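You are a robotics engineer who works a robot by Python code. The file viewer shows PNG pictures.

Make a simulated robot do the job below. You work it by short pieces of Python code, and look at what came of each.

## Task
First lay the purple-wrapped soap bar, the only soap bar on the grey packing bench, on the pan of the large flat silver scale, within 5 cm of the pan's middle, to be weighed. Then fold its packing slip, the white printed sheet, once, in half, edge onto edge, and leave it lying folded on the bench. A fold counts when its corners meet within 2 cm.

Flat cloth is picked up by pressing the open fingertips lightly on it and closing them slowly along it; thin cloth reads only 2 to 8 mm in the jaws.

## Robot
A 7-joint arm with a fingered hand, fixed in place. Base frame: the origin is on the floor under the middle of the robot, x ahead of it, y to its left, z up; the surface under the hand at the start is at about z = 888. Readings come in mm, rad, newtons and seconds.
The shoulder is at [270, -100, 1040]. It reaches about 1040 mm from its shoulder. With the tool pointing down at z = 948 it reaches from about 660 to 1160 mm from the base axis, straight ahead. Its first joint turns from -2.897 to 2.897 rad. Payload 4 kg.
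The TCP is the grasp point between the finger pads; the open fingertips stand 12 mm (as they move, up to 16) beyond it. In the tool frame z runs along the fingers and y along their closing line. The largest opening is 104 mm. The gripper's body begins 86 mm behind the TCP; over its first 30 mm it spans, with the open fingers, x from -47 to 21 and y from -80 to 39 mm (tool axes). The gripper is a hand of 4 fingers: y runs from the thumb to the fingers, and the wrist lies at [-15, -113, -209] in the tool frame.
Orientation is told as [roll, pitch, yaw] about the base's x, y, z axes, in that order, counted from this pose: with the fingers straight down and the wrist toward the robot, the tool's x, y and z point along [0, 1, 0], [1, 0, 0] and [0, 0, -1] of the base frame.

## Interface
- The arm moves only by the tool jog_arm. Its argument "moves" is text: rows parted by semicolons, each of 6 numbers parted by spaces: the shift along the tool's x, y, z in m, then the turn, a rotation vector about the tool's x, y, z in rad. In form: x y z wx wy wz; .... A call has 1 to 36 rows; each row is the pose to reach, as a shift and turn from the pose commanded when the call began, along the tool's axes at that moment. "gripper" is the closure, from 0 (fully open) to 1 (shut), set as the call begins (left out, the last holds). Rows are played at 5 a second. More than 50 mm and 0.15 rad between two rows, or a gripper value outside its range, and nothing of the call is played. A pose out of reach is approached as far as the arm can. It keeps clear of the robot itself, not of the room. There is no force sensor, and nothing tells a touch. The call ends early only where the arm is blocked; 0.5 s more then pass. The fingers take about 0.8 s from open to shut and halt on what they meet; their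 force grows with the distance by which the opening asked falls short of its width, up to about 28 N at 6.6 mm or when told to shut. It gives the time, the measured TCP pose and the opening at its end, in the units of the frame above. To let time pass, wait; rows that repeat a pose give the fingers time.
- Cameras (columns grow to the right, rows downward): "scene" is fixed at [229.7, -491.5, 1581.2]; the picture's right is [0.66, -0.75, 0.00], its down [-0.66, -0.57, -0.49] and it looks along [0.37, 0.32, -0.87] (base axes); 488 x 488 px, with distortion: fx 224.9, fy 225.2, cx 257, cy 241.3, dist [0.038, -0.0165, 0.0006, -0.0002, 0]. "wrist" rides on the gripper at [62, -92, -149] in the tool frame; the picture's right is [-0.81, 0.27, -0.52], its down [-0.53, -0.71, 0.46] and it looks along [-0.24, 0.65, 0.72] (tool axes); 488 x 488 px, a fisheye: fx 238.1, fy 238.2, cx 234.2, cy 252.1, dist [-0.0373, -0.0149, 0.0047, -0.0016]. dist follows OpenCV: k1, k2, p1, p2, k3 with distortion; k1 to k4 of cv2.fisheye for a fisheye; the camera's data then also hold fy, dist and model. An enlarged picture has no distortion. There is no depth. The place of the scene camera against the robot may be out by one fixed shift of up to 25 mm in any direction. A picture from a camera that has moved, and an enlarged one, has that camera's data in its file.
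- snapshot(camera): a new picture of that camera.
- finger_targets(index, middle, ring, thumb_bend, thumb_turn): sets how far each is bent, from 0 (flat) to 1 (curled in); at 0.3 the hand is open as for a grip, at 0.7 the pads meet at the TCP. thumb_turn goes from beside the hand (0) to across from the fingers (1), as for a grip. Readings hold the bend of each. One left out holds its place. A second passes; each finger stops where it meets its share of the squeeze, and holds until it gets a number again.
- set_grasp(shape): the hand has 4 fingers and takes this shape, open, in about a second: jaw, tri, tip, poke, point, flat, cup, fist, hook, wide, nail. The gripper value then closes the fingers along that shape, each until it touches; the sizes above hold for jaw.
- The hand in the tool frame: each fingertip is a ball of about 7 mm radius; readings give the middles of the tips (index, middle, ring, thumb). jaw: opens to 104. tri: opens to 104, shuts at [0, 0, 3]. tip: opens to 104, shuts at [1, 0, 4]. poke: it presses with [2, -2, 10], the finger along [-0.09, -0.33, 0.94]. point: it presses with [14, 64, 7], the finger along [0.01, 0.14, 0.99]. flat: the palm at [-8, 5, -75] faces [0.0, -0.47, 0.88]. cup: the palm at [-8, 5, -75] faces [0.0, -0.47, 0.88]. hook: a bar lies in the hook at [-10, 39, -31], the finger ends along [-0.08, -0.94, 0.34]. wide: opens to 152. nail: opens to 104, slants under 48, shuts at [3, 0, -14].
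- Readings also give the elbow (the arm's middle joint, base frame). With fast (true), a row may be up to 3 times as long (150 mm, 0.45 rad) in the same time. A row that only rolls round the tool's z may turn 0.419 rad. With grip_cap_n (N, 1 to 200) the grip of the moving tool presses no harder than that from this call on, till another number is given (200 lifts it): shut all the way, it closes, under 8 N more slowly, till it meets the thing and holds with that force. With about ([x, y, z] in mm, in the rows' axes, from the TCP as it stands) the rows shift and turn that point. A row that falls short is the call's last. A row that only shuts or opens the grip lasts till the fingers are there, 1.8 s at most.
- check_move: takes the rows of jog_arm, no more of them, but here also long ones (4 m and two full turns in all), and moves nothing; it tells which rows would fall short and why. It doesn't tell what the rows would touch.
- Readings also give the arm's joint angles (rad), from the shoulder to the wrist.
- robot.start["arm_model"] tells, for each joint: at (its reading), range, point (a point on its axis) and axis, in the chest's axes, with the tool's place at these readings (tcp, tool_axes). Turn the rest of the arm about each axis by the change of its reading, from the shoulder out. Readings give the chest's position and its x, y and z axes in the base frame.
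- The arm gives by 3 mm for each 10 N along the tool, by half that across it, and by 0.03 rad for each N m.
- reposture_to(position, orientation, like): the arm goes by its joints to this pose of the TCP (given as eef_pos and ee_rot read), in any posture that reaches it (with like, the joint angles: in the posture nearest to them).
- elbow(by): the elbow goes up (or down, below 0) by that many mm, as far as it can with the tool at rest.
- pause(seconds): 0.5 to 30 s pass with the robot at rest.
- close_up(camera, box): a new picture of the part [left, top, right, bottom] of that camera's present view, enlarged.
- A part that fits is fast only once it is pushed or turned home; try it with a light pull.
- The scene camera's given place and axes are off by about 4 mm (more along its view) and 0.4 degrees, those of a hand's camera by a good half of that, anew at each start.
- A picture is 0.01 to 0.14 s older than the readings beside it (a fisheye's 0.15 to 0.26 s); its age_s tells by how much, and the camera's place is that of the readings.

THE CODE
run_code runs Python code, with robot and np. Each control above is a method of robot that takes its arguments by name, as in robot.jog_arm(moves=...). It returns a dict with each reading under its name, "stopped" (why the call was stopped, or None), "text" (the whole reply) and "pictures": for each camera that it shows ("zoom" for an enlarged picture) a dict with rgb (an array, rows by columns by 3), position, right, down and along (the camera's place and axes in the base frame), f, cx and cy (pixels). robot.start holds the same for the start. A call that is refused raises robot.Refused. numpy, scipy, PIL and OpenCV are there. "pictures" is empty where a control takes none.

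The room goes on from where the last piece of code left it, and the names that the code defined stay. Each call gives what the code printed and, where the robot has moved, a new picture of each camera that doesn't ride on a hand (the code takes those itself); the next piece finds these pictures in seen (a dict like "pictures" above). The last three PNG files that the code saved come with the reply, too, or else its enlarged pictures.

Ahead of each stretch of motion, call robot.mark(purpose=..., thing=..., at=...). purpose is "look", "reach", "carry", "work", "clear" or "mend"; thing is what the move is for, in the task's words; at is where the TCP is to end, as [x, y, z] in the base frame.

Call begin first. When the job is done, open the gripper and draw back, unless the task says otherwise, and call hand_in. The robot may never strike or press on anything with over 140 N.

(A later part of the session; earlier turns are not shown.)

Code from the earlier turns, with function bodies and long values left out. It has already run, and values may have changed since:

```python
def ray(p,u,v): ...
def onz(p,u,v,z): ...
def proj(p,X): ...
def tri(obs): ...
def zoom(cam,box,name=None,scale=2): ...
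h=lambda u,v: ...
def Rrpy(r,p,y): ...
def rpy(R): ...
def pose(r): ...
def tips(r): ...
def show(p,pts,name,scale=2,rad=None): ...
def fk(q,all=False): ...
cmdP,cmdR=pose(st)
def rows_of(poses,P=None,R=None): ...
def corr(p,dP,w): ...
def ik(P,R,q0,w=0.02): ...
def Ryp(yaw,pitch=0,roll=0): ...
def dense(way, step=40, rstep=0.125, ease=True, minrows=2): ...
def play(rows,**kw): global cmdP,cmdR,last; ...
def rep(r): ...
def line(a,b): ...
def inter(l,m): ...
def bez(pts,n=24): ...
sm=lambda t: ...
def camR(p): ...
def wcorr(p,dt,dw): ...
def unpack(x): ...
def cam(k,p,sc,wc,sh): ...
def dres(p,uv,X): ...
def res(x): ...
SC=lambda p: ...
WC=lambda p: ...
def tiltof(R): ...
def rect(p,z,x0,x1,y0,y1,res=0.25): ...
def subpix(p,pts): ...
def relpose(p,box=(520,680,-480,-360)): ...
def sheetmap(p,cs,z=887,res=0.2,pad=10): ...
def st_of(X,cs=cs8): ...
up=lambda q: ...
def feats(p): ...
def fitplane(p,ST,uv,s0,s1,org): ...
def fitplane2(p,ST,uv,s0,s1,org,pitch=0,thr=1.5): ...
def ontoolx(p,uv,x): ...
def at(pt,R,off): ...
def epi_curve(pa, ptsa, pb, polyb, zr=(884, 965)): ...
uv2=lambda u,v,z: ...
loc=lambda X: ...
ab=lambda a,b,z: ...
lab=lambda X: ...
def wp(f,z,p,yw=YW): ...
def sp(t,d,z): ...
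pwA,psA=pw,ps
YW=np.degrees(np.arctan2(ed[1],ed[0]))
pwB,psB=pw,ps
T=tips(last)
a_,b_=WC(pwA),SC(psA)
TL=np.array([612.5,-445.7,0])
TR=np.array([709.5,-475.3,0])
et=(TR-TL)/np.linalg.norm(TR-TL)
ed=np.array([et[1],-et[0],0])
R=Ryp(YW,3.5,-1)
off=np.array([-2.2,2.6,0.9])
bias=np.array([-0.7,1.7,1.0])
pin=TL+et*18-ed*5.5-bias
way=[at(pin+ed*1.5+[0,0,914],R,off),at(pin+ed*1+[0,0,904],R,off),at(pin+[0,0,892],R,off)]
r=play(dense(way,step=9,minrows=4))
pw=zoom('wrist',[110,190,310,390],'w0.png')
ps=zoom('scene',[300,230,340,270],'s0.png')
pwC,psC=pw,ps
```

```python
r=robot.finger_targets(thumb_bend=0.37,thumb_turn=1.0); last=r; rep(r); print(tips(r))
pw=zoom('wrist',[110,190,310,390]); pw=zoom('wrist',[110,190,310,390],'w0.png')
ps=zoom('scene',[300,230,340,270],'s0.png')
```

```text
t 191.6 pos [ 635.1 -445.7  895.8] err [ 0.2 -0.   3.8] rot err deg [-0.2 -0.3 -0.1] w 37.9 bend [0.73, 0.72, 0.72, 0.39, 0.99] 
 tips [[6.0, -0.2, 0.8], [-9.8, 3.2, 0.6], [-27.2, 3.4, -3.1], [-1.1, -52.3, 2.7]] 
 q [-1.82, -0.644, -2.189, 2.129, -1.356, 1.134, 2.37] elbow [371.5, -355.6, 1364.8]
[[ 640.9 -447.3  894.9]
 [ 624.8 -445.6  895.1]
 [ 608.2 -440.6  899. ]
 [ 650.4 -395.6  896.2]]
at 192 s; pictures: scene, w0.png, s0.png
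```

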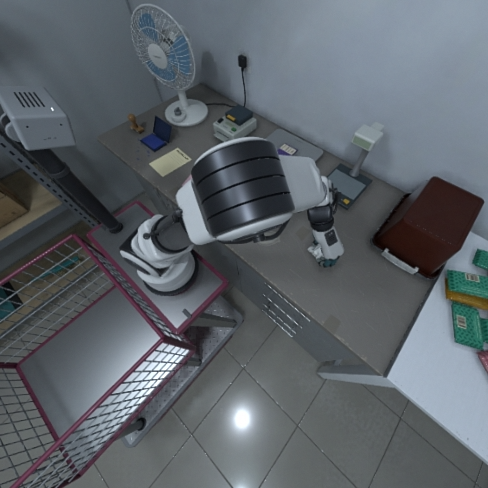

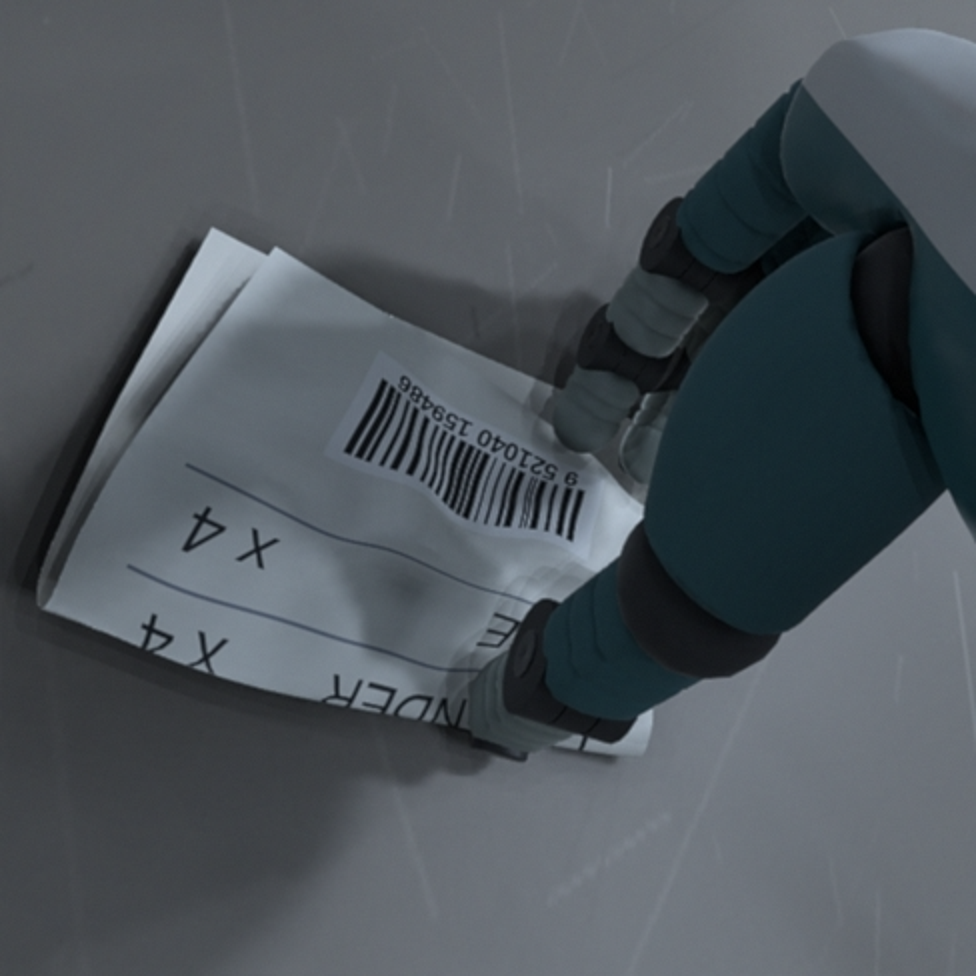

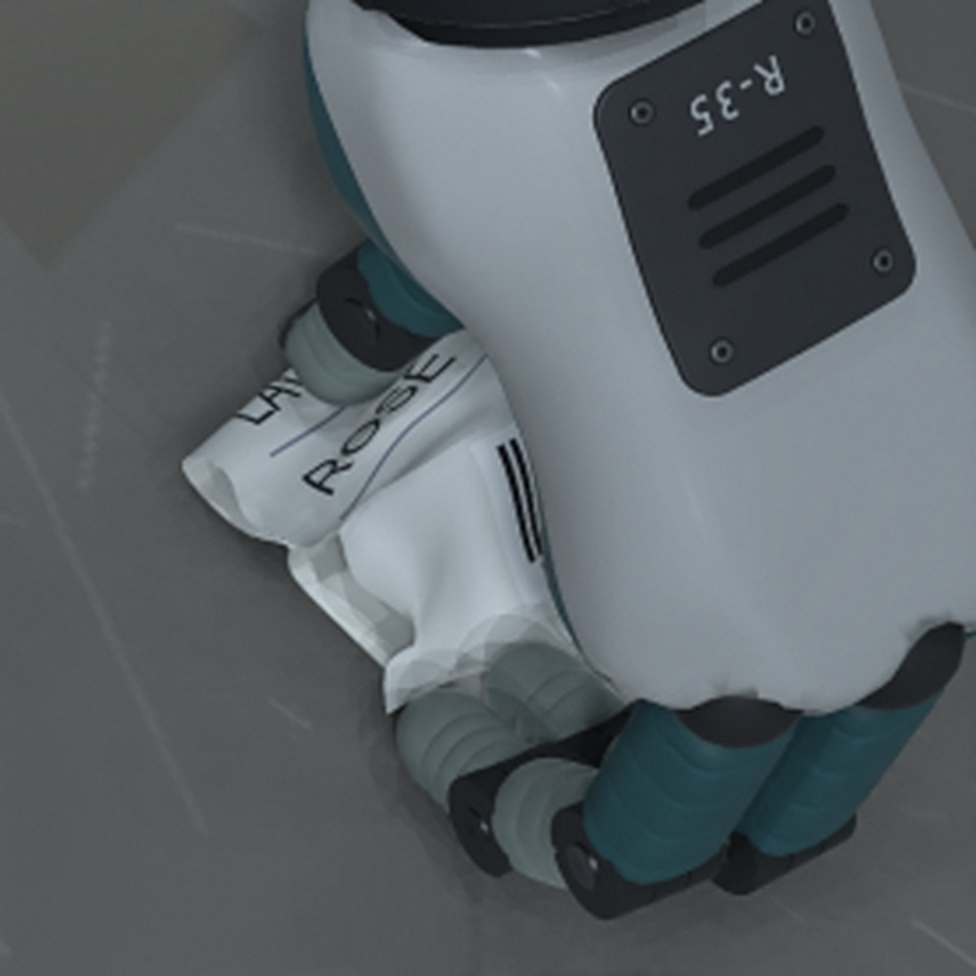

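```python
pwD,psD=pw,ps
p2=zoom('scene',[305,242,325,262],'s1.png')
p3=zoom('wrist',[180,255,270,345],'w1.png')
for n,a,b in [('barL-top',(572,541),(503,447)),('barL-bot',(582,491),(537,560)),('spineL',(640,755),(185,465))]:
    X,e=tri([(WC(pwD),*h(*a)),(SC(psD),*h(*b))]);print(n,X,np.round(e,1))
```

```text
barL-top [ 645.8 -420.7  906.7] [0.6 0.6]
barL-bot [ 639.7 -432.9  897.4] [0.6 0.6]
spineL [ 622.2 -388.1  893.5] [0.2 0.2]
at 192 s; pictures: s1.png, w1.png
```

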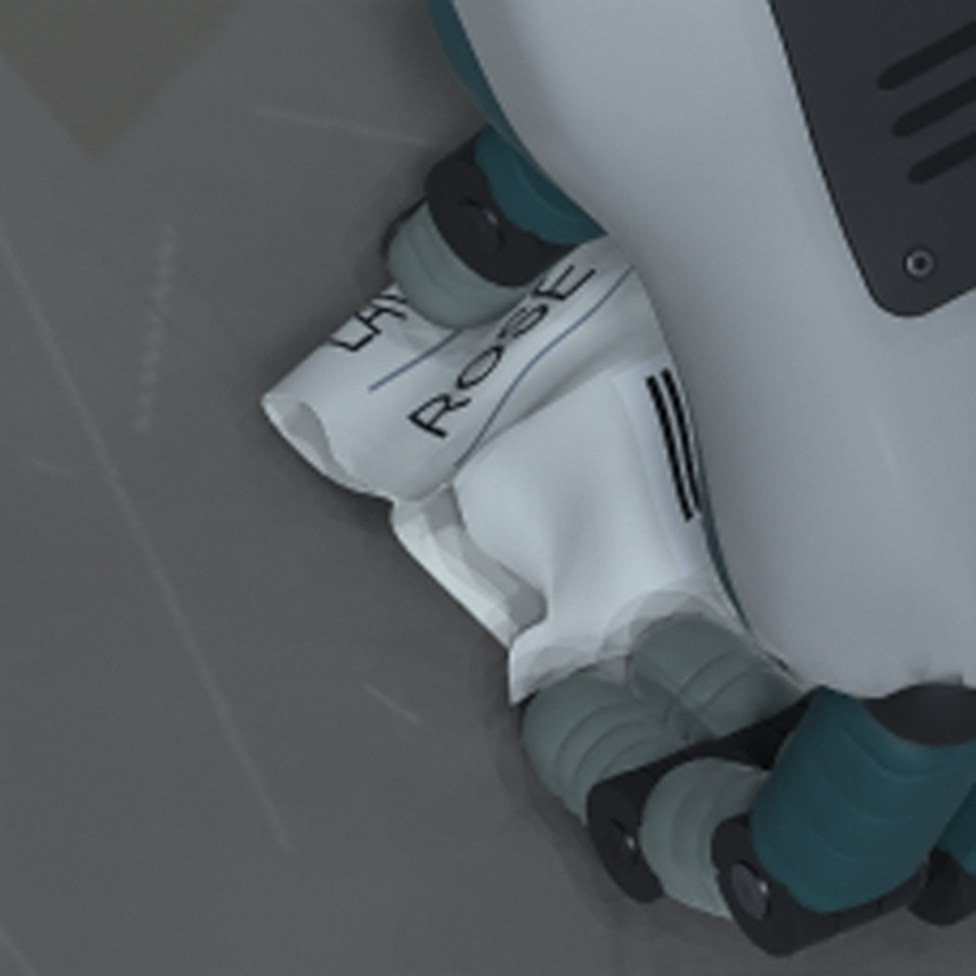

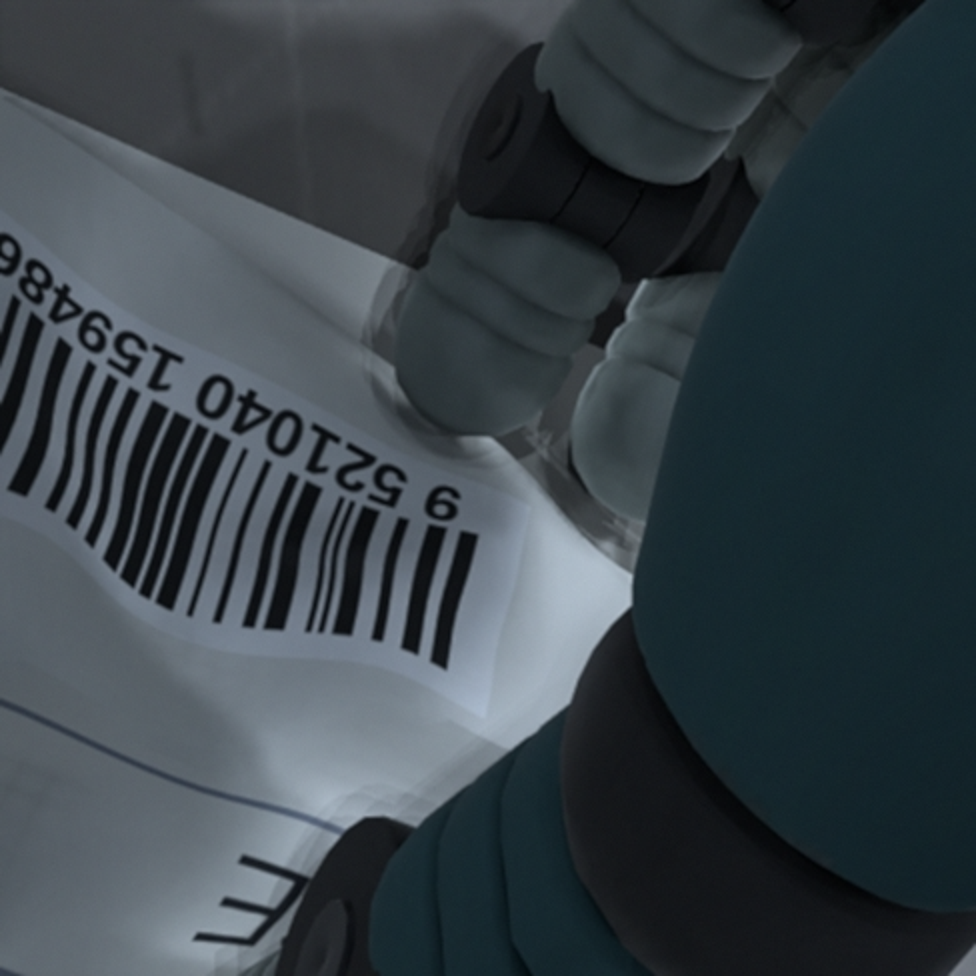

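```python
tho=np.array([-1.1,-52.3,2.7])
th=cmdP+cmdR@tho; print(th)
R1=Ryp(YW,-2,-1);R2=Ryp(YW,-22,-1)
tg=th.copy();tg[2]=890.5
way=[at(tg,R1,tho),at(tg-ed*1.5,R2,tho)]
robot.mark(purpose='work',thing='packing slip',at=[float(x) for x in way[-1][0]])
print(robot.check_move(moves=rows_of(way))['text'][:300])
r=play(dense(way,step=12,rstep=0.09)); rep(r); print(tips(r))
pw=zoom('wrist',[110,190,310,390]); pw=zoom('wrist',[110,190,310,390],'w0.png')
ps=zoom('scene',[300,230,340,270],'s0.png')
```

```text
[ 650.2 -395.6  892.5]
every row is in reach
fingertips at the last pose, as now bent (base frame): [[642.0, -441.0, 913.0], [626.0, -438.0, 915.0], [610.0, -431.0, 918.0], [650.0, -393.0, 892.0]]
t 193.5 pos [ 637.  -438.1  917.6] err [0.1 1.5 5. ] rot err deg [ 0.6 -0.6 -0.2] w 39.0 bend [0.72, 0.72, 0.72, 0.36, 1.0] 
 tips [[6.2, 2.3, 1.4], [-9.8, 3.2, 0.6], [-27.2, 3.4, -3.1], [-0.8, -51.3, 2.8]] 
 q [-2.035, -0.717, -2.22, 2.182, -1.566, 1.571, 2.662] elbow [427.0, -350.4, 1342.7]
[[ 642.  -442.6  917.1]
 [ 626.7 -438.   918.3]
 [ 610.6 -431.3  922. ]
 [ 651.1 -393.4  896.4]]
at 194 s; pictures: scene, w0.png, s0.png
```

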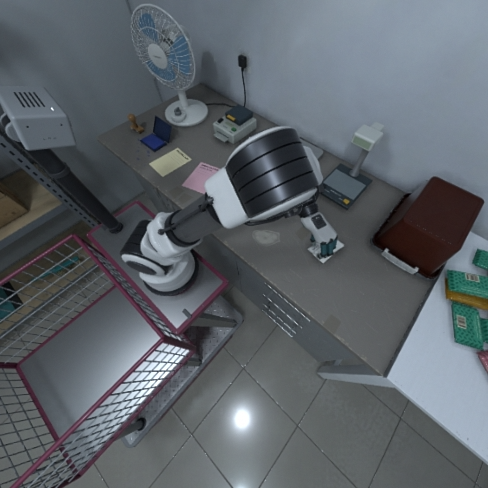

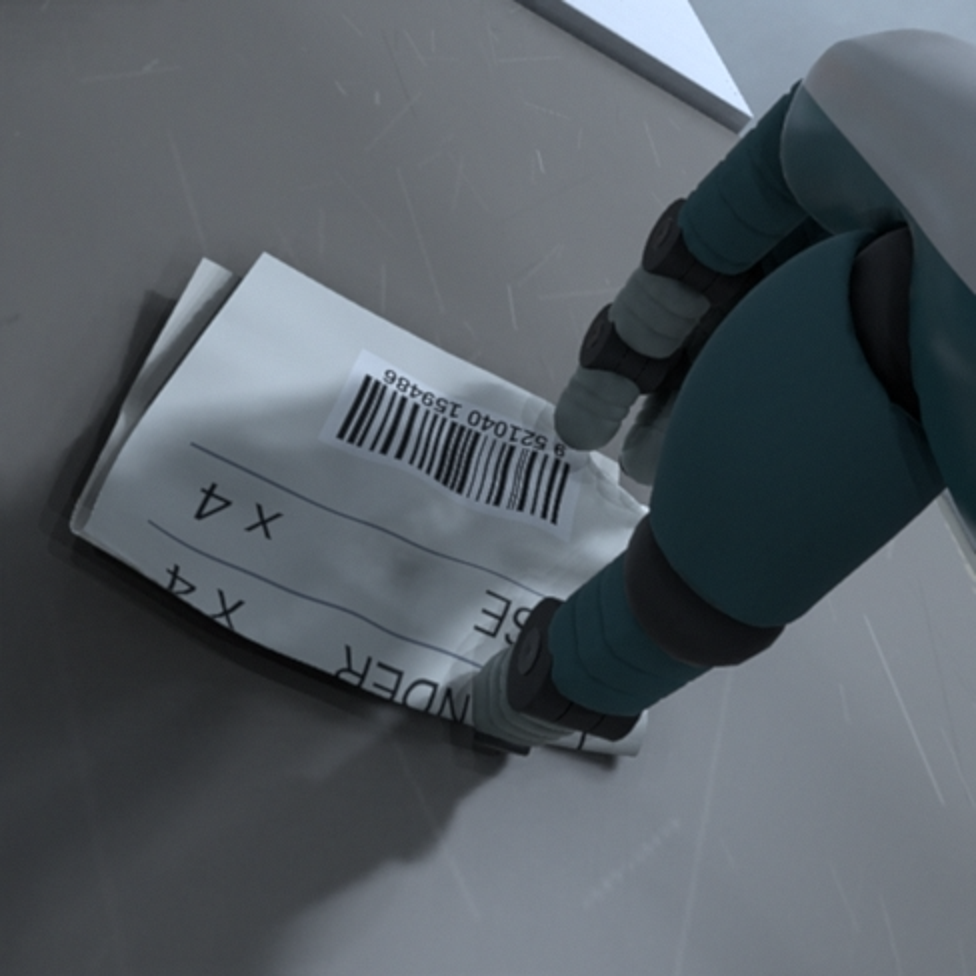

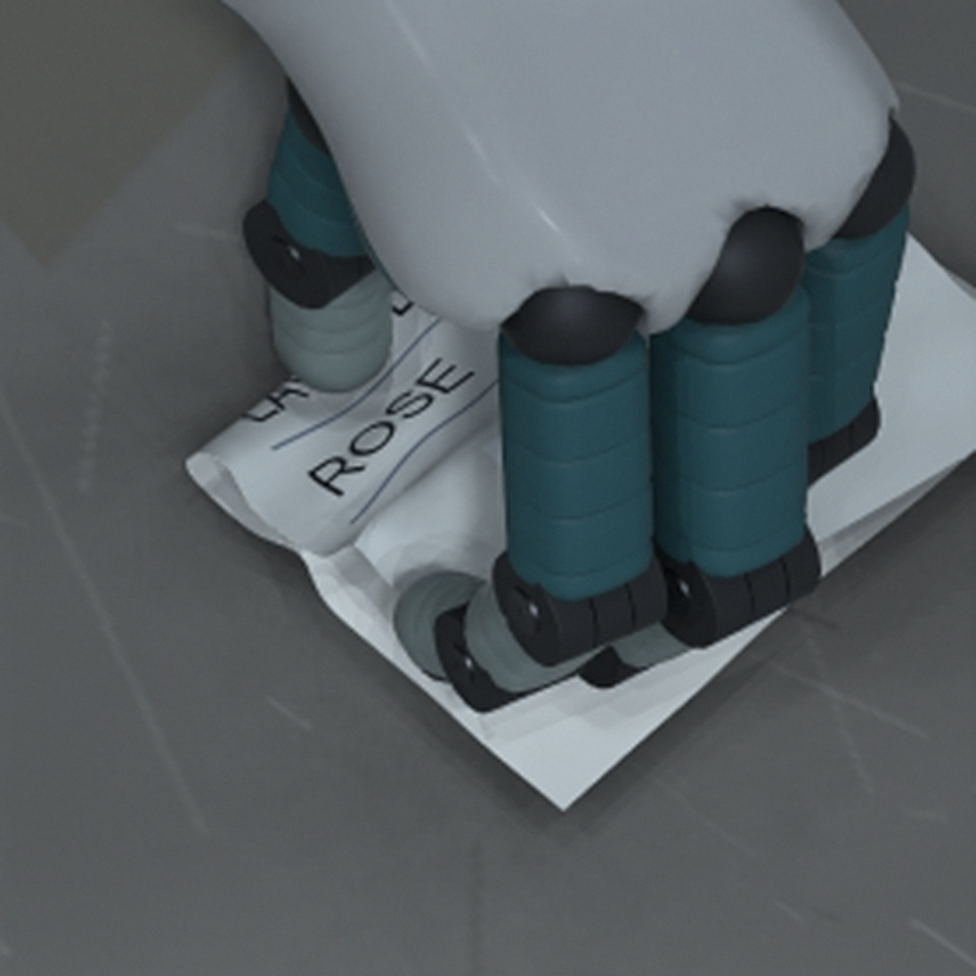

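```python
pwE=pw
ps=zoom('scene',[305,226,349,270],'s0.png'); psE=ps
p2=zoom('scene',[308,247,328,267],'s1.png')
```

```text
at 194 s; pictures: s0.png, s1.png
```

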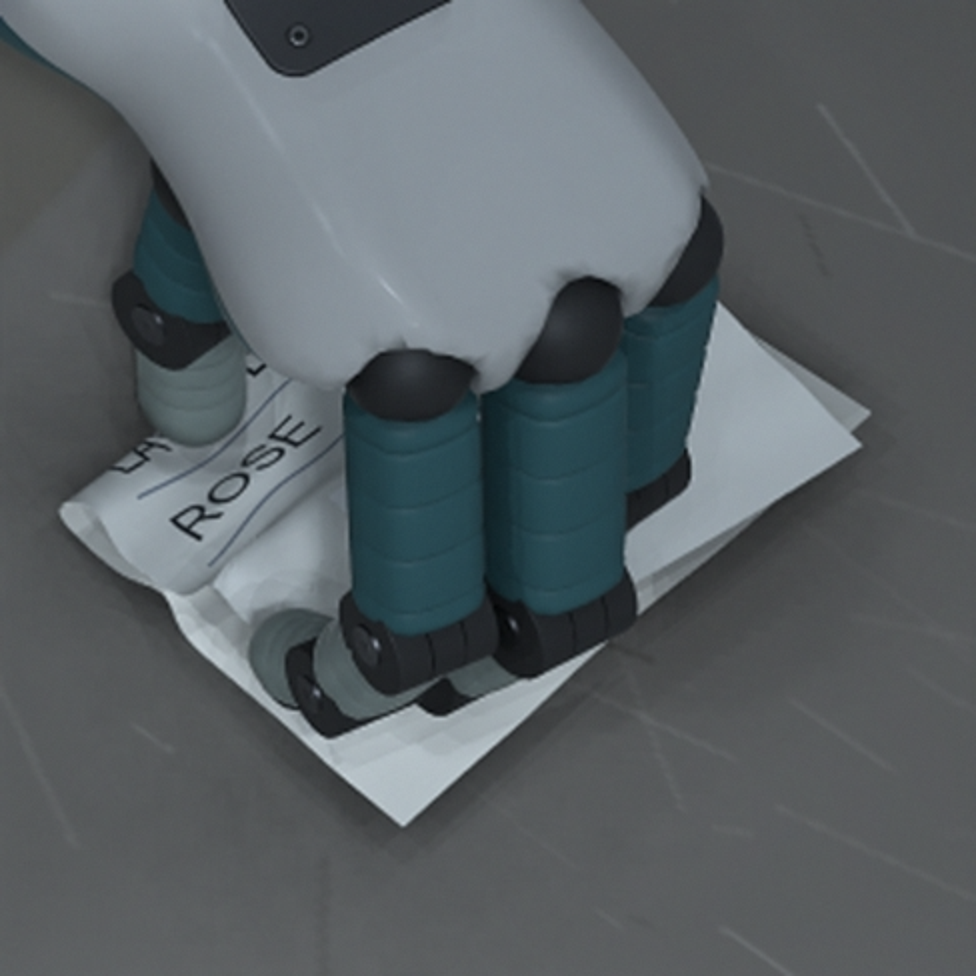

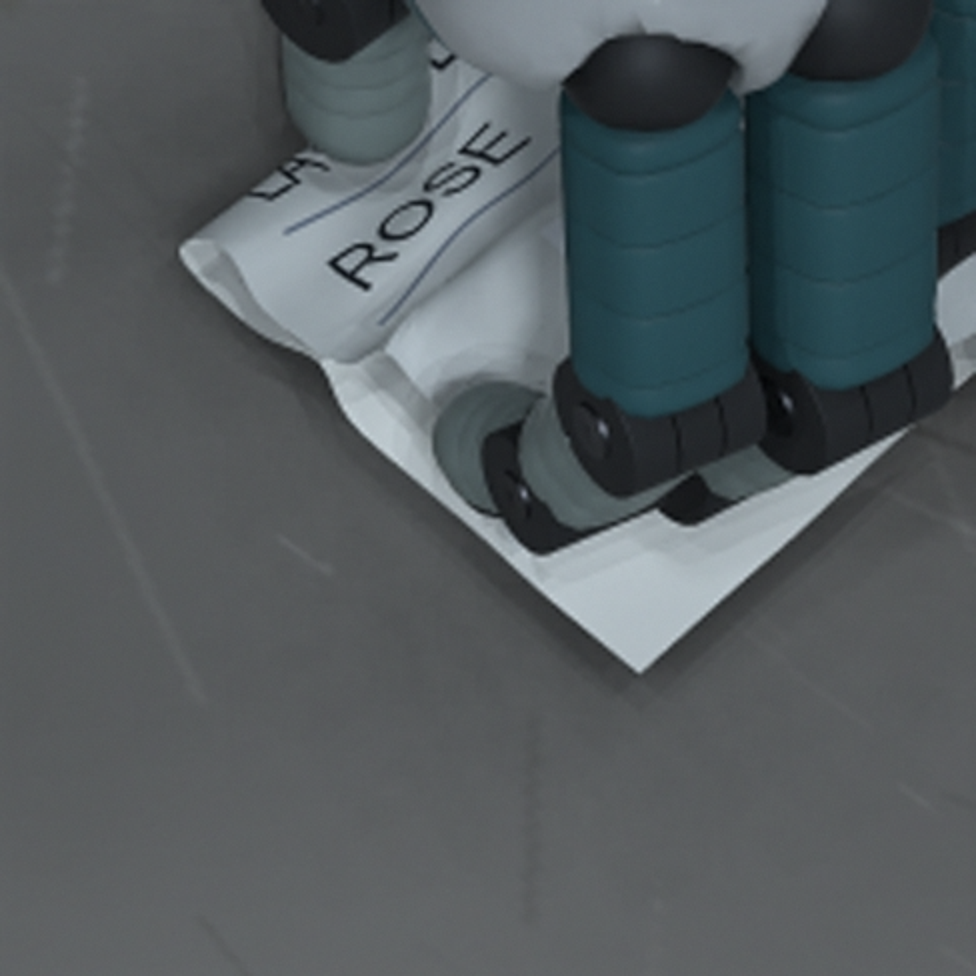

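```python
a_,b_=WC(pwE),SC(psE)
for n,a,b in [('BR',(265,252),(862,446)),('TR',(204,257),(872,413)),('spineL',(637,752),(62,512))]:
    X,e=tri([(a_,*h(*a)),(b_,*h(*b))]);print(n,X,np.round(e,1))
for z in (888,893,898,903,908): print(z,'TL',onz(b_,*h(403,827),z),'baseknee',onz(b_,*h(182,632),z),'flapvalley',onz(b_,*h(185,594),z),'flapridge',onz(b_,*h(218,582),z),'spineR',onz(a_,*h(72,528),z),'barLtop',onz(a_,*h(557,522),z),'barLbot',onz(a_,*h(570,463),z))
```

```text
BR [ 705.5 -474.6  905. ] [0.1 0.1]
TR [ 715.2 -472.8  900.1] [0.1 0.1]
spineL [ 623.2 -389.4  892.9] [0.6 0.6]
888 TL [ 615.9 -456.6  888. ] baseknee [ 620.9 -413.6  888. ] flapvalley [ 626.5 -410.2  888. ] flapridge [ 631.5 -412.8  888. ] spineR [ 722.1 -417.3  888. ] barLtop [ 629.2 -441.3  888. ] barLbot [ 622.2 -459.9  888. ]
893 TL [ 613.2 -456.8  893. ] baseknee [ 618.1 -414.1  893. ] flapvalley [ 623.7 -410.8  893. ] flapridge [ 628.7 -413.4  893. ] spineR [ 722.7 -413.9  893. ] barLtop [ 633.3 -437.   893. ] barLbot [ 626.6 -454.9  893. ]
898 TL [ 610.5 -457.1  898. ] baseknee [ 615.3 -414.7  898. ] flapvalley [ 620.9 -411.4  898. ] flapridge [ 625.9 -414.   898. ] spineR [ 723.4 -410.5  898. ] barLtop [ 637.3 -432.7  898. ] barLbot [ 630.9 -449.9  898. ]
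903 TL [ 607.7 -457.4  903. ] baseknee [ 612.6 -415.3  903. ] flapvalley [ 618.1 -412.   903. ] flapridge [ 623.  -414.6  903. ] spineR [ 724.1 -407.1  903. ] barLtop [ 641.4 -428.4  903. ] barLbot [ 635.3 -444.9  903. ]
908 TL [ 605.  -457.6  908. ] baseknee [ 609.8 -415.9  908. ] flapvalley [ 615.3 -412.7  908. ] flapridge [ 620.2 -415.2  908. ] spineR [ 724.7 -403.6  908. ] barLtop [ 645.5 -424.1  908. ] barLbot [ 639.6 -439.9  908. ]
at 194 s; pictures: none, as the robot has not moved
```

```python
R=Ryp(YW,-12,0)
P1=cmdP+[0,0,22];P2=cmdP+[-8,8,48];P3=np.array([612,-385,975.])
robot.mark(purpose='clear',thing='packing slip',at=[float(x) for x in P3])
r=play(dense([(P1,cmdR),(P2,Ryp(YW,-18,0)),(P3,R)],step=22)); rep(r)
pw=zoom('wrist',[110,150,290,330]); pw=zoom('wrist',[100,150,280,330],'w0.png')
ps=zoom('scene',[305,226,349,270],'s0.png')
```

```text
t 195.7 pos [ 611.2 -383.9  974.4] err [-0.8  1.1 -0.6] rot err deg [ 0.2 -0.1  0. ] w 38.9 bend [0.72, 0.72, 0.72, 0.4, 0.99] 
 tips [[6.2, 2.3, 1.4], [-9.8, 3.2, 0.6], [-27.2, 3.4, -3.1], [-0.2, -50.6, 2.9]] 
 q [-1.85, -0.49, -1.997, 2.267, -1.328, 1.408, 2.534] elbow [364.5, -294.5, 1406.0]
at 196 s; pictures: scene, w0.png, s0.png
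```

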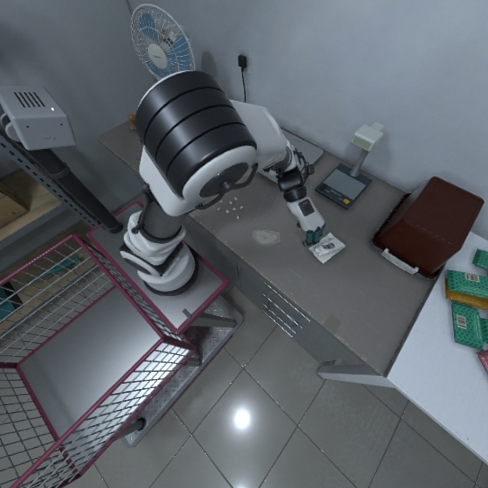

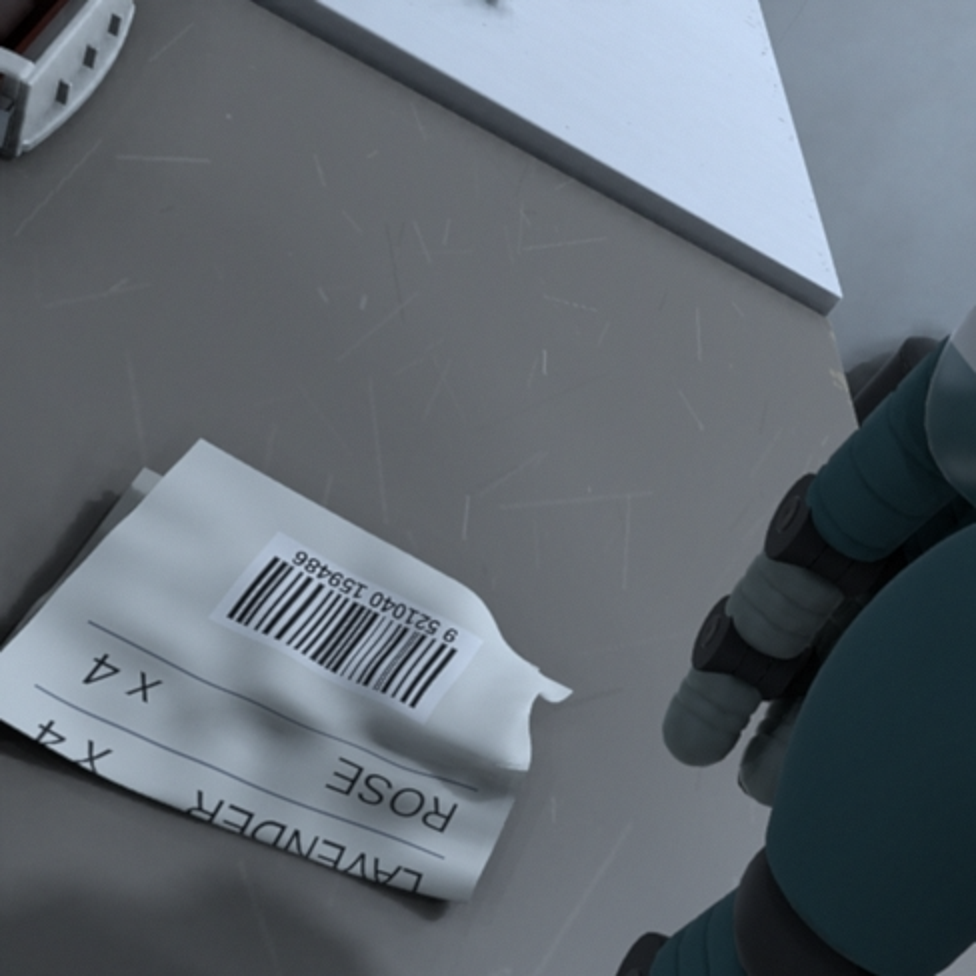

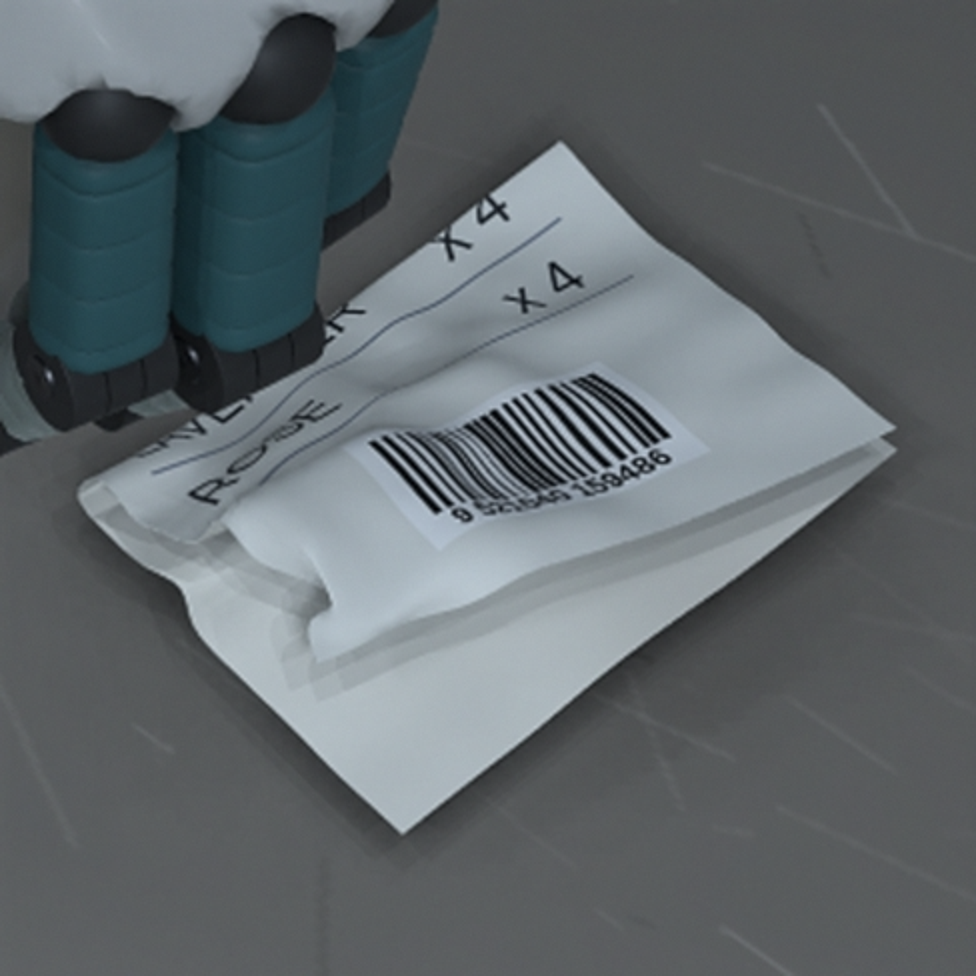

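```python
pwF,psF=pw,ps
a_,b_=WC(pwF),SC(psF)
G={}
for n,a,b in [('BR',(202,438),(896,428)),('TR',(145,467),(897,449)),('BL',(573,691),(318,662)),('spineL',(468,897),(80,490)),
  ('line1L',(444,857),(152,472)),('line1R',(36,685),(561,218)),('line2R',(89,622),(633,276)),('barLtop',(414,706),(373,440)),('barLbot',(456,649),(436,513)),
  ('barRbot',(275,557),(668,436)),('barRtop',(229,617),(598,375)),('ridgeL',(528,768),(226,517)),('valleyL',(512,800),(197,541)),('Zk',(541,692),(331,604))]:
    X,e=tri([(a_,*h(*a)),(b_,*h(*b))]);G[n]=X;print(n,X,np.round(e,1))
for z in (888,893,898,903): print(z,'TL',onz(b_,*h(402,834),z),'spineR',onz(b_,*h(560,141),z+5))
p3=zoom('wrist',[160,250,230,320],'w1.png')
p2=zoom('scene',[307,245,329,267],'s1.png')
```

```text
BR [ 704.7 -476.9  914.3] [0.5 0.5]
TR [ 713.3 -478.5  897.7] [0.5 0.5]
BL [ 613.4 -434.3  917.7] [0.2 0.2]
spineL [ 626.3 -389.5  896.2] [0.4 0.4]
line1L [ 633.9 -396.1  899.6] [0. 0.]
line1R [ 716.1 -417.6  895.5] [0.3 0.3]
line2R [ 711.8 -432.   899.2] [0.4 0.4]
barLtop [ 650.  -419.8  916.5] [0.4 0.4]
barLbot [ 643.6 -434.1  920.6] [0.1 0.1]
barRbot [ 683.1 -452.1  911.5] [0.2 0.2]
barRtop [ 688.3 -437.8  905.9] [0.8 0.8]
ridgeL [ 624.  -410.8  917.8] [0.4 0.4]
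valleyL [ 623.2 -408.5  908.2] [0.7 0.7]
Zk [ 622.  -430.6  918.7] [0.2 0.2]
888 TL [ 614.8 -457.1  888. ] spineR [ 730.2 -409.6  893. ]
893 TL [ 612.1 -457.3  893. ] spineR [ 726.6 -410.2  898. ]
898 TL [ 609.4 -457.6  898. ] spineR [ 723.1 -410.8  903. ]
903 TL [ 606.7 -457.9  903. ] spineR [ 719.5 -411.4  908. ]
at 196 s; pictures: w1.png, s1.png
```

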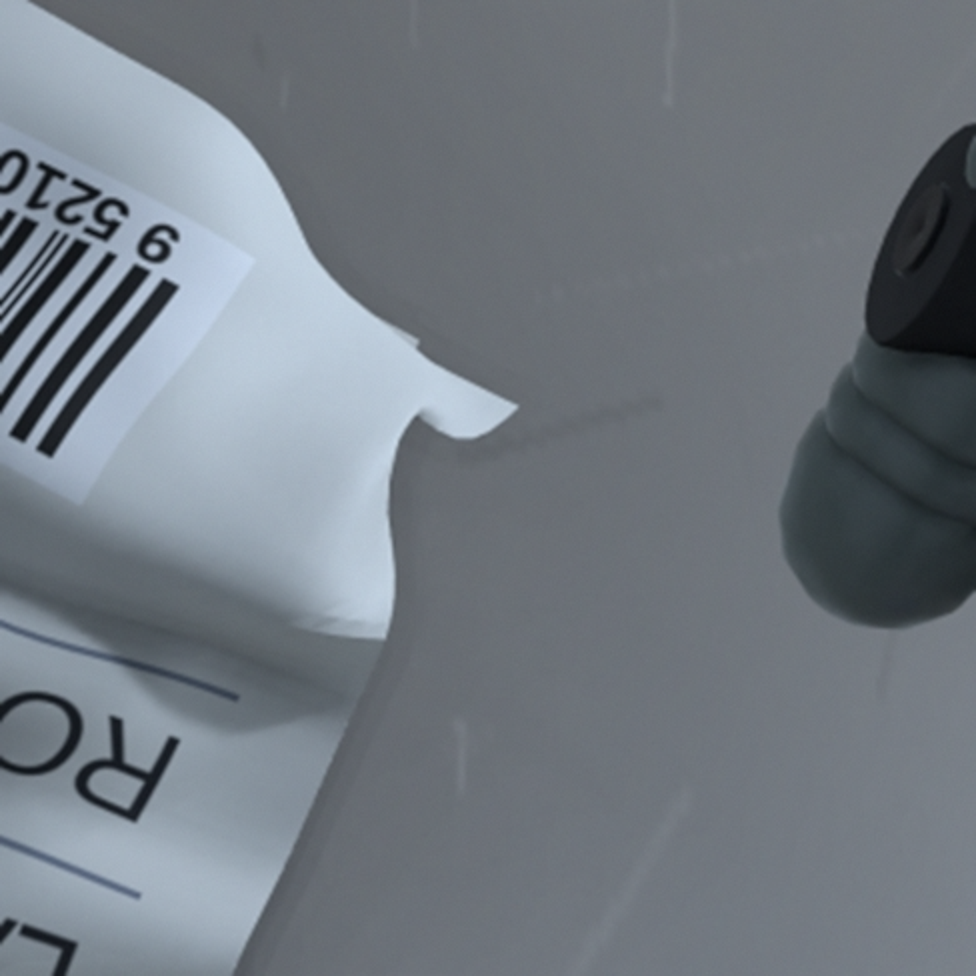

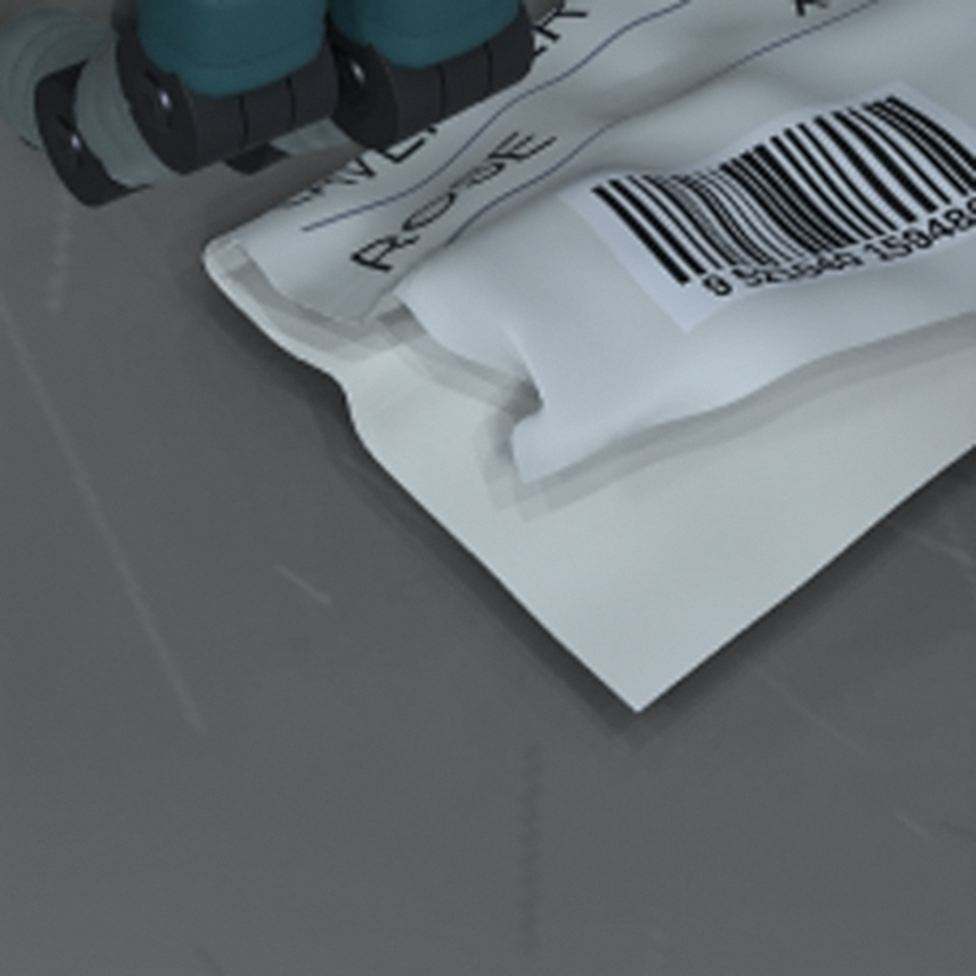

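```python
X,e=tri([(WC(p3),*h(417,340)),(SC(p2),*h(638,712))]);print('TL',X,e)
for uv in [(250,835),(190,812),(330,866)]: print(onz(WC(pwF),*h(*uv),891),onz(WC(pwF),*h(*uv),894))
SL=np.array([626.3,-389.5,0]);et=np.array([0.979,-0.202,0]);ed=np.array([-0.202,-0.979,0]);YW=-101.7
R=Ryp(YW,-4,4.5)
tho=np.array([0,-9.5,3.]);bias=np.array([-0.5,1.3,0])
th=SL+et*34+ed*3-bias
way=[at(th-ed*4+[-6,0,948],R,tho),at(th+[0,0,925],R,tho),at(th+[0,0,905],R,tho),at(th+[0,0,889.5],R,tho)]
for o in ([6,8.5,4],[-11,8.5,4],[-27,9.5,0],[0,-9.5,3]): print(way[-1][0]+R@np.array(o))
```

```text
TL [ 611.5 -457.1  894.1] [np.float64(0.34104580400103585), np.float64(0.3410458040010518)]
[ 671.3 -397.4  891. ] [ 671.8 -395.8  894. ]
[ 683.1 -399.9  891. ] [ 683.5 -398.3  894. ]
[ 654.7 -393.9  891. ] [ 655.5 -392.4  894. ]
[ 661.8 -419.5  890.2]
[ 645.2 -416.1  888.9]
[ 629.1 -413.6  891.7]
[ 659.5 -400.6  889.5]
at 196 s; pictures: none, as the robot has not moved
```

```python
R=Ryp(YW,-5,4.5)
th=SL+et*34+ed*1.5-bias
way=[at(th-ed*4+[-8,0,950],R,tho),at(th+[0,0,926],R,tho)]
rows=dense(way,step=22,ease=False)+[at(th+[0,0,z],R,tho) for z in (915,906,899,893,889.5)]
robot.mark(purpose='work',thing='packing slip',at=[float(x) for x in rows[-1][0]])
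r=play(rows,gripper=0.96); rep(r); print(tips(r))
pw=zoom('wrist',[110,190,310,390]); pw=zoom('wrist',[130,190,310,370],'w0.png')
ps=zoom('scene',[305,226,349,270],'s0.png')
```

```text
t 198.0 pos [ 657.1 -406.   900.7] err [-0.6  2.1  7.4] rot err deg [-0.1 -0.4  0. ] w 4.8 bend [0.68, 0.69, 0.69, 0.68, 1.0] 
 tips [[5.9, 9.6, 3.8], [-10.8, 9.0, 3.7], [-28.7, 9.1, -0.4], [-0.9, -9.9, 2.4]] 
 q [-1.869, -0.693, -2.077, 2.244, -1.58, 1.278, 2.609] elbow [389.0, -363.1, 1353.0]
[[ 661.2 -416.9  898.3]
 [ 645.  -413.1  896.9]
 [ 627.2 -409.2  899.5]
 [ 658.4 -396.4  897.4]]
at 198 s; pictures: scene, w0.png, s0.png
```

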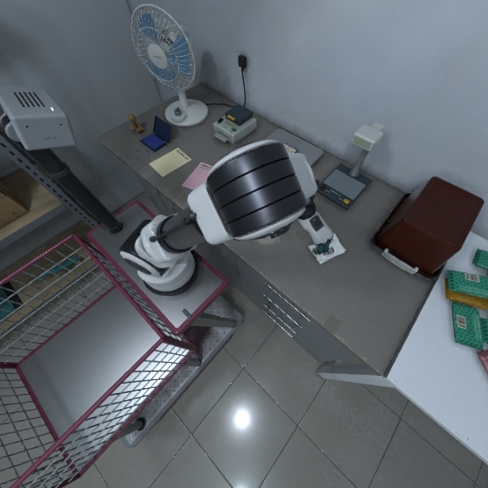

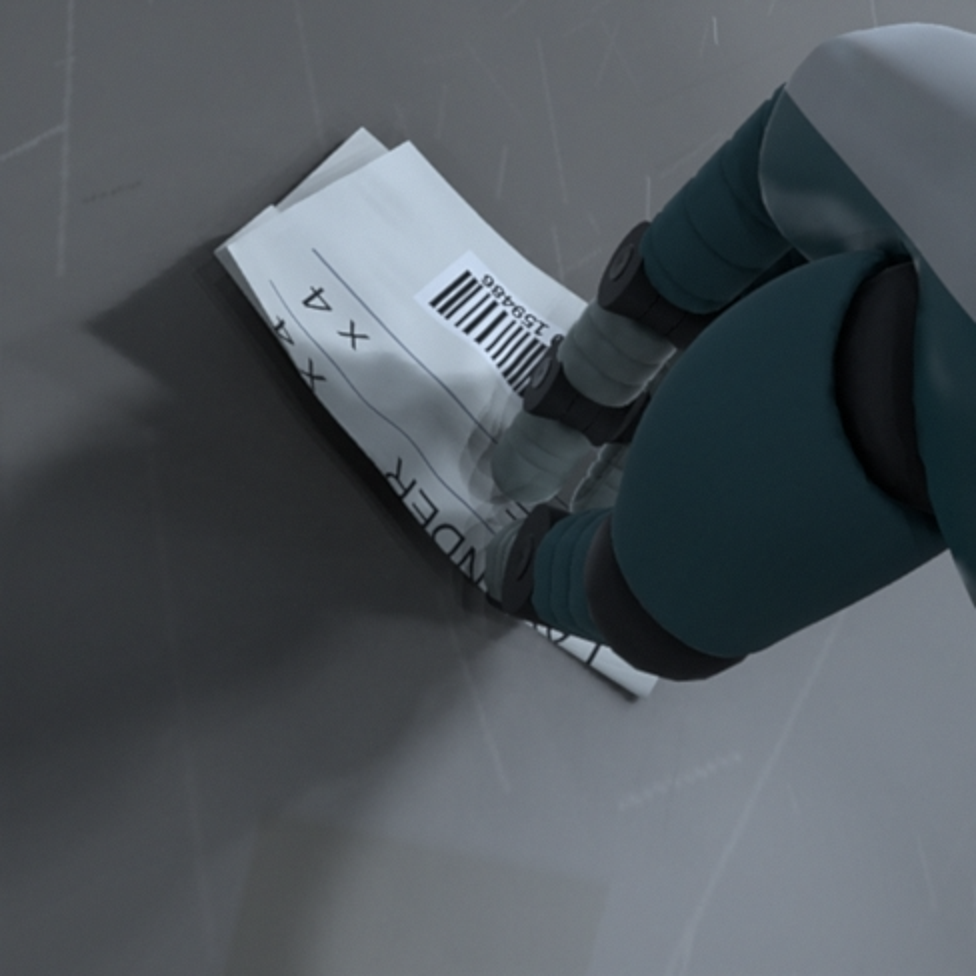

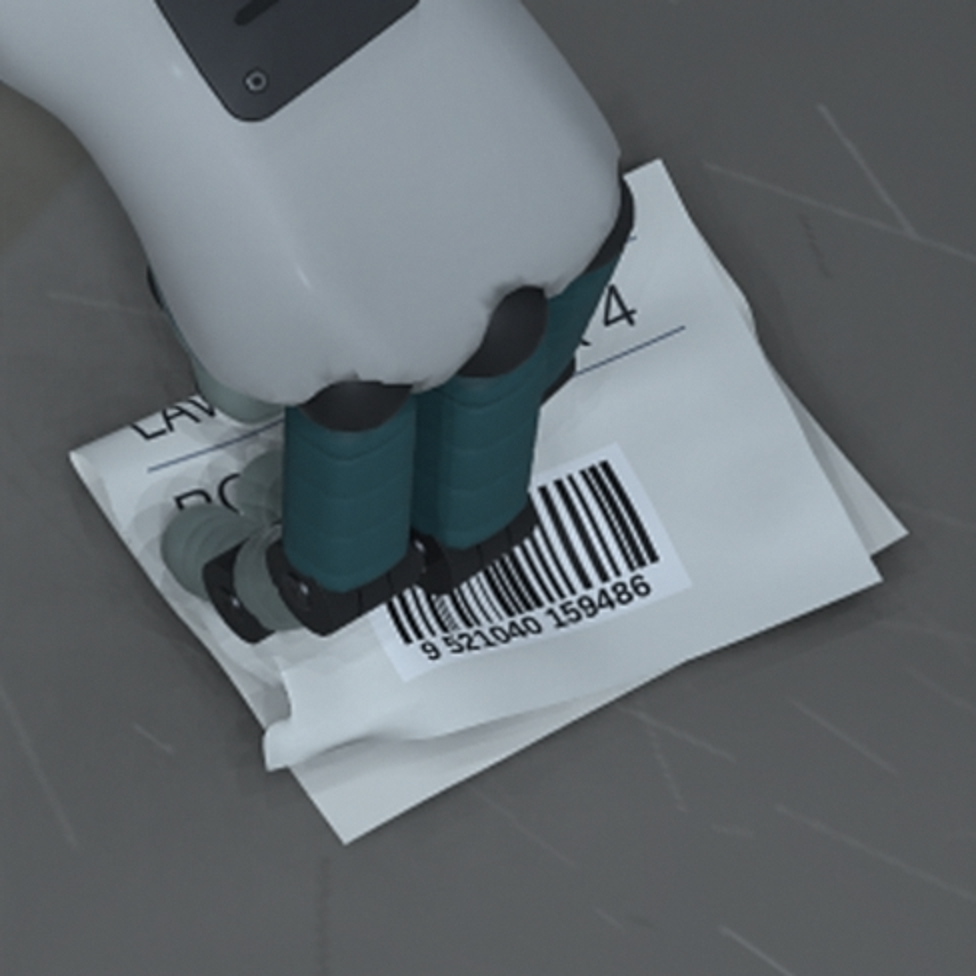

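```python
r=robot.finger_targets(index=0.42,middle=0.42,ring=0.38,thumb_bend=0.68,thumb_turn=1.0); last=r; rep(r); print(tips(r))
pw=zoom('wrist',[110,190,310,390]); pw=zoom('wrist',[130,190,310,370],'w0.png')
ps=zoom('scene',[305,226,349,270],'s0.png')
```

```text
t 199.2 pos [ 656.9 -407.9  898.9] err [-0.8  0.2  5.6] rot err deg [-0.1 -0.4 -0.1] w 31.5 bend [0.48, 0.49, 0.45, 0.63, 1.0] 
 tips [[5.9, 34.6, 4.8], [-11.0, 34.9, 4.3], [-27.0, 39.1, 2.3], [0.1, -11.6, 1.2]] 
 q [-1.869, -0.695, -2.079, 2.244, -1.583, 1.278, 2.611] elbow [389.7, -361.5, 1350.3]
[[ 655.9 -443.3  897.7]
 [ 639.3 -440.2  896.8]
 [ 622.7 -440.9  897.8]
 [ 659.4 -396.7  896.7]]
at 200 s; pictures: scene, w0.png, s0.png
```

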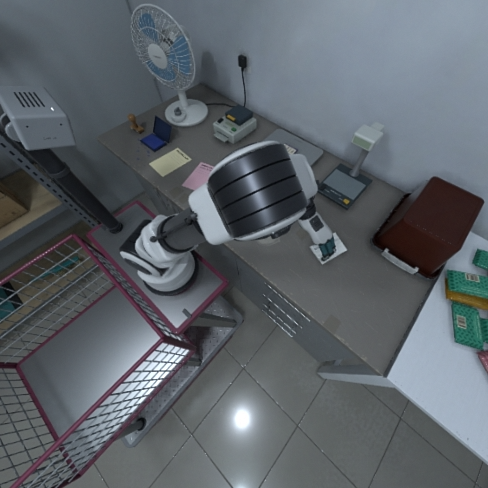

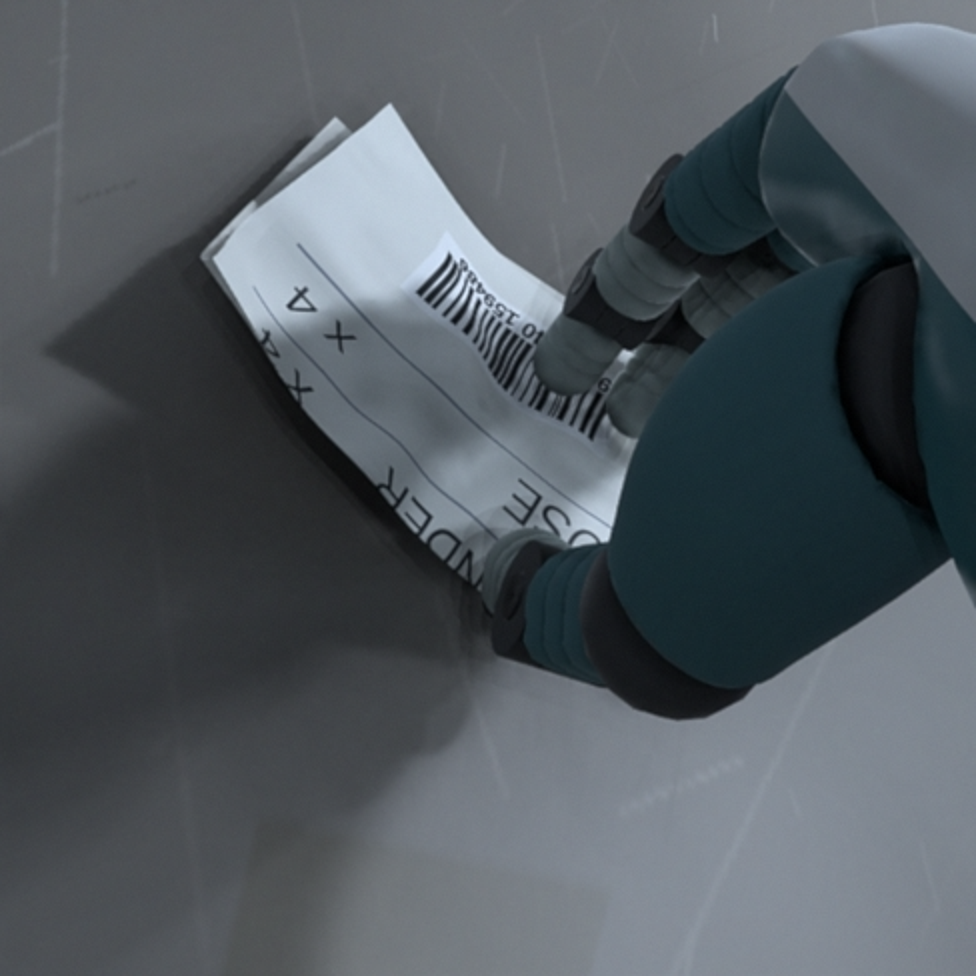

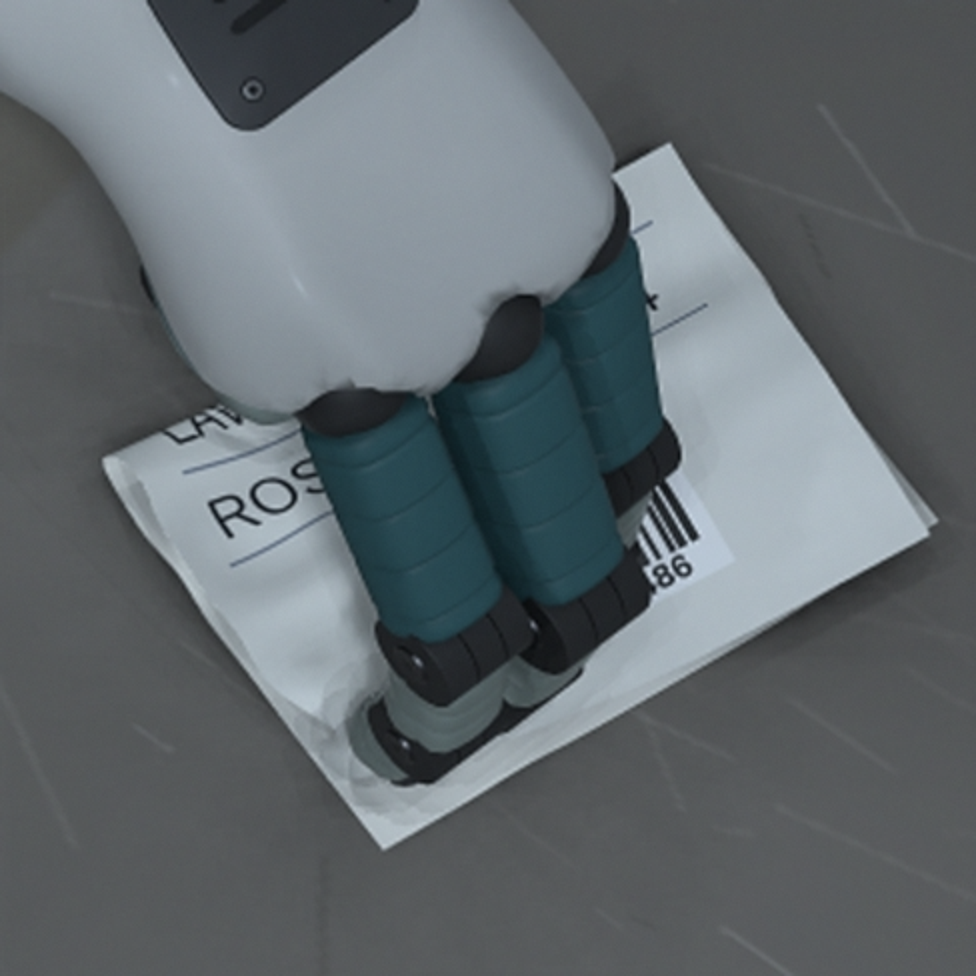

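```python
pwG,psG=pw,ps
a_,b_=WC(pwG),SC(psG)
for n,a,b in [('BR',(390,103),(931,533)),('TR',(336,118),(938,521)),('spineR',(205,257),(669,143)),('line2R',(299,244),(707,305)),('barRbot',(452,255),(695,538))]:
    X,e=tri([(a_,*h(*a)),(b_,*h(*b))]);print(n,X,np.round(e,1))
p2=zoom('scene',[313,252,329,268],'s1.png')
print(onz(b_,*h(384,851),889),onz(b_,*h(104,459),895))
```

```text
BR [ 702.9 -489.6  898.6] [1. 1.]
TR [ 711.5 -489.2  889.4] [1.2 1.2]
spineR [ 726.1 -423.8  911.4] [1.8 1.8]
line2R [ 712.4 -442.8  900.8] [1.8 1.8]
barRbot [ 682.4 -462.6  891.9] [1.5 1.5]
[ 610.2 -456.7  889. ] [ 633.5 -388.6  895. ]
at 200 s; pictures: s1.png
```

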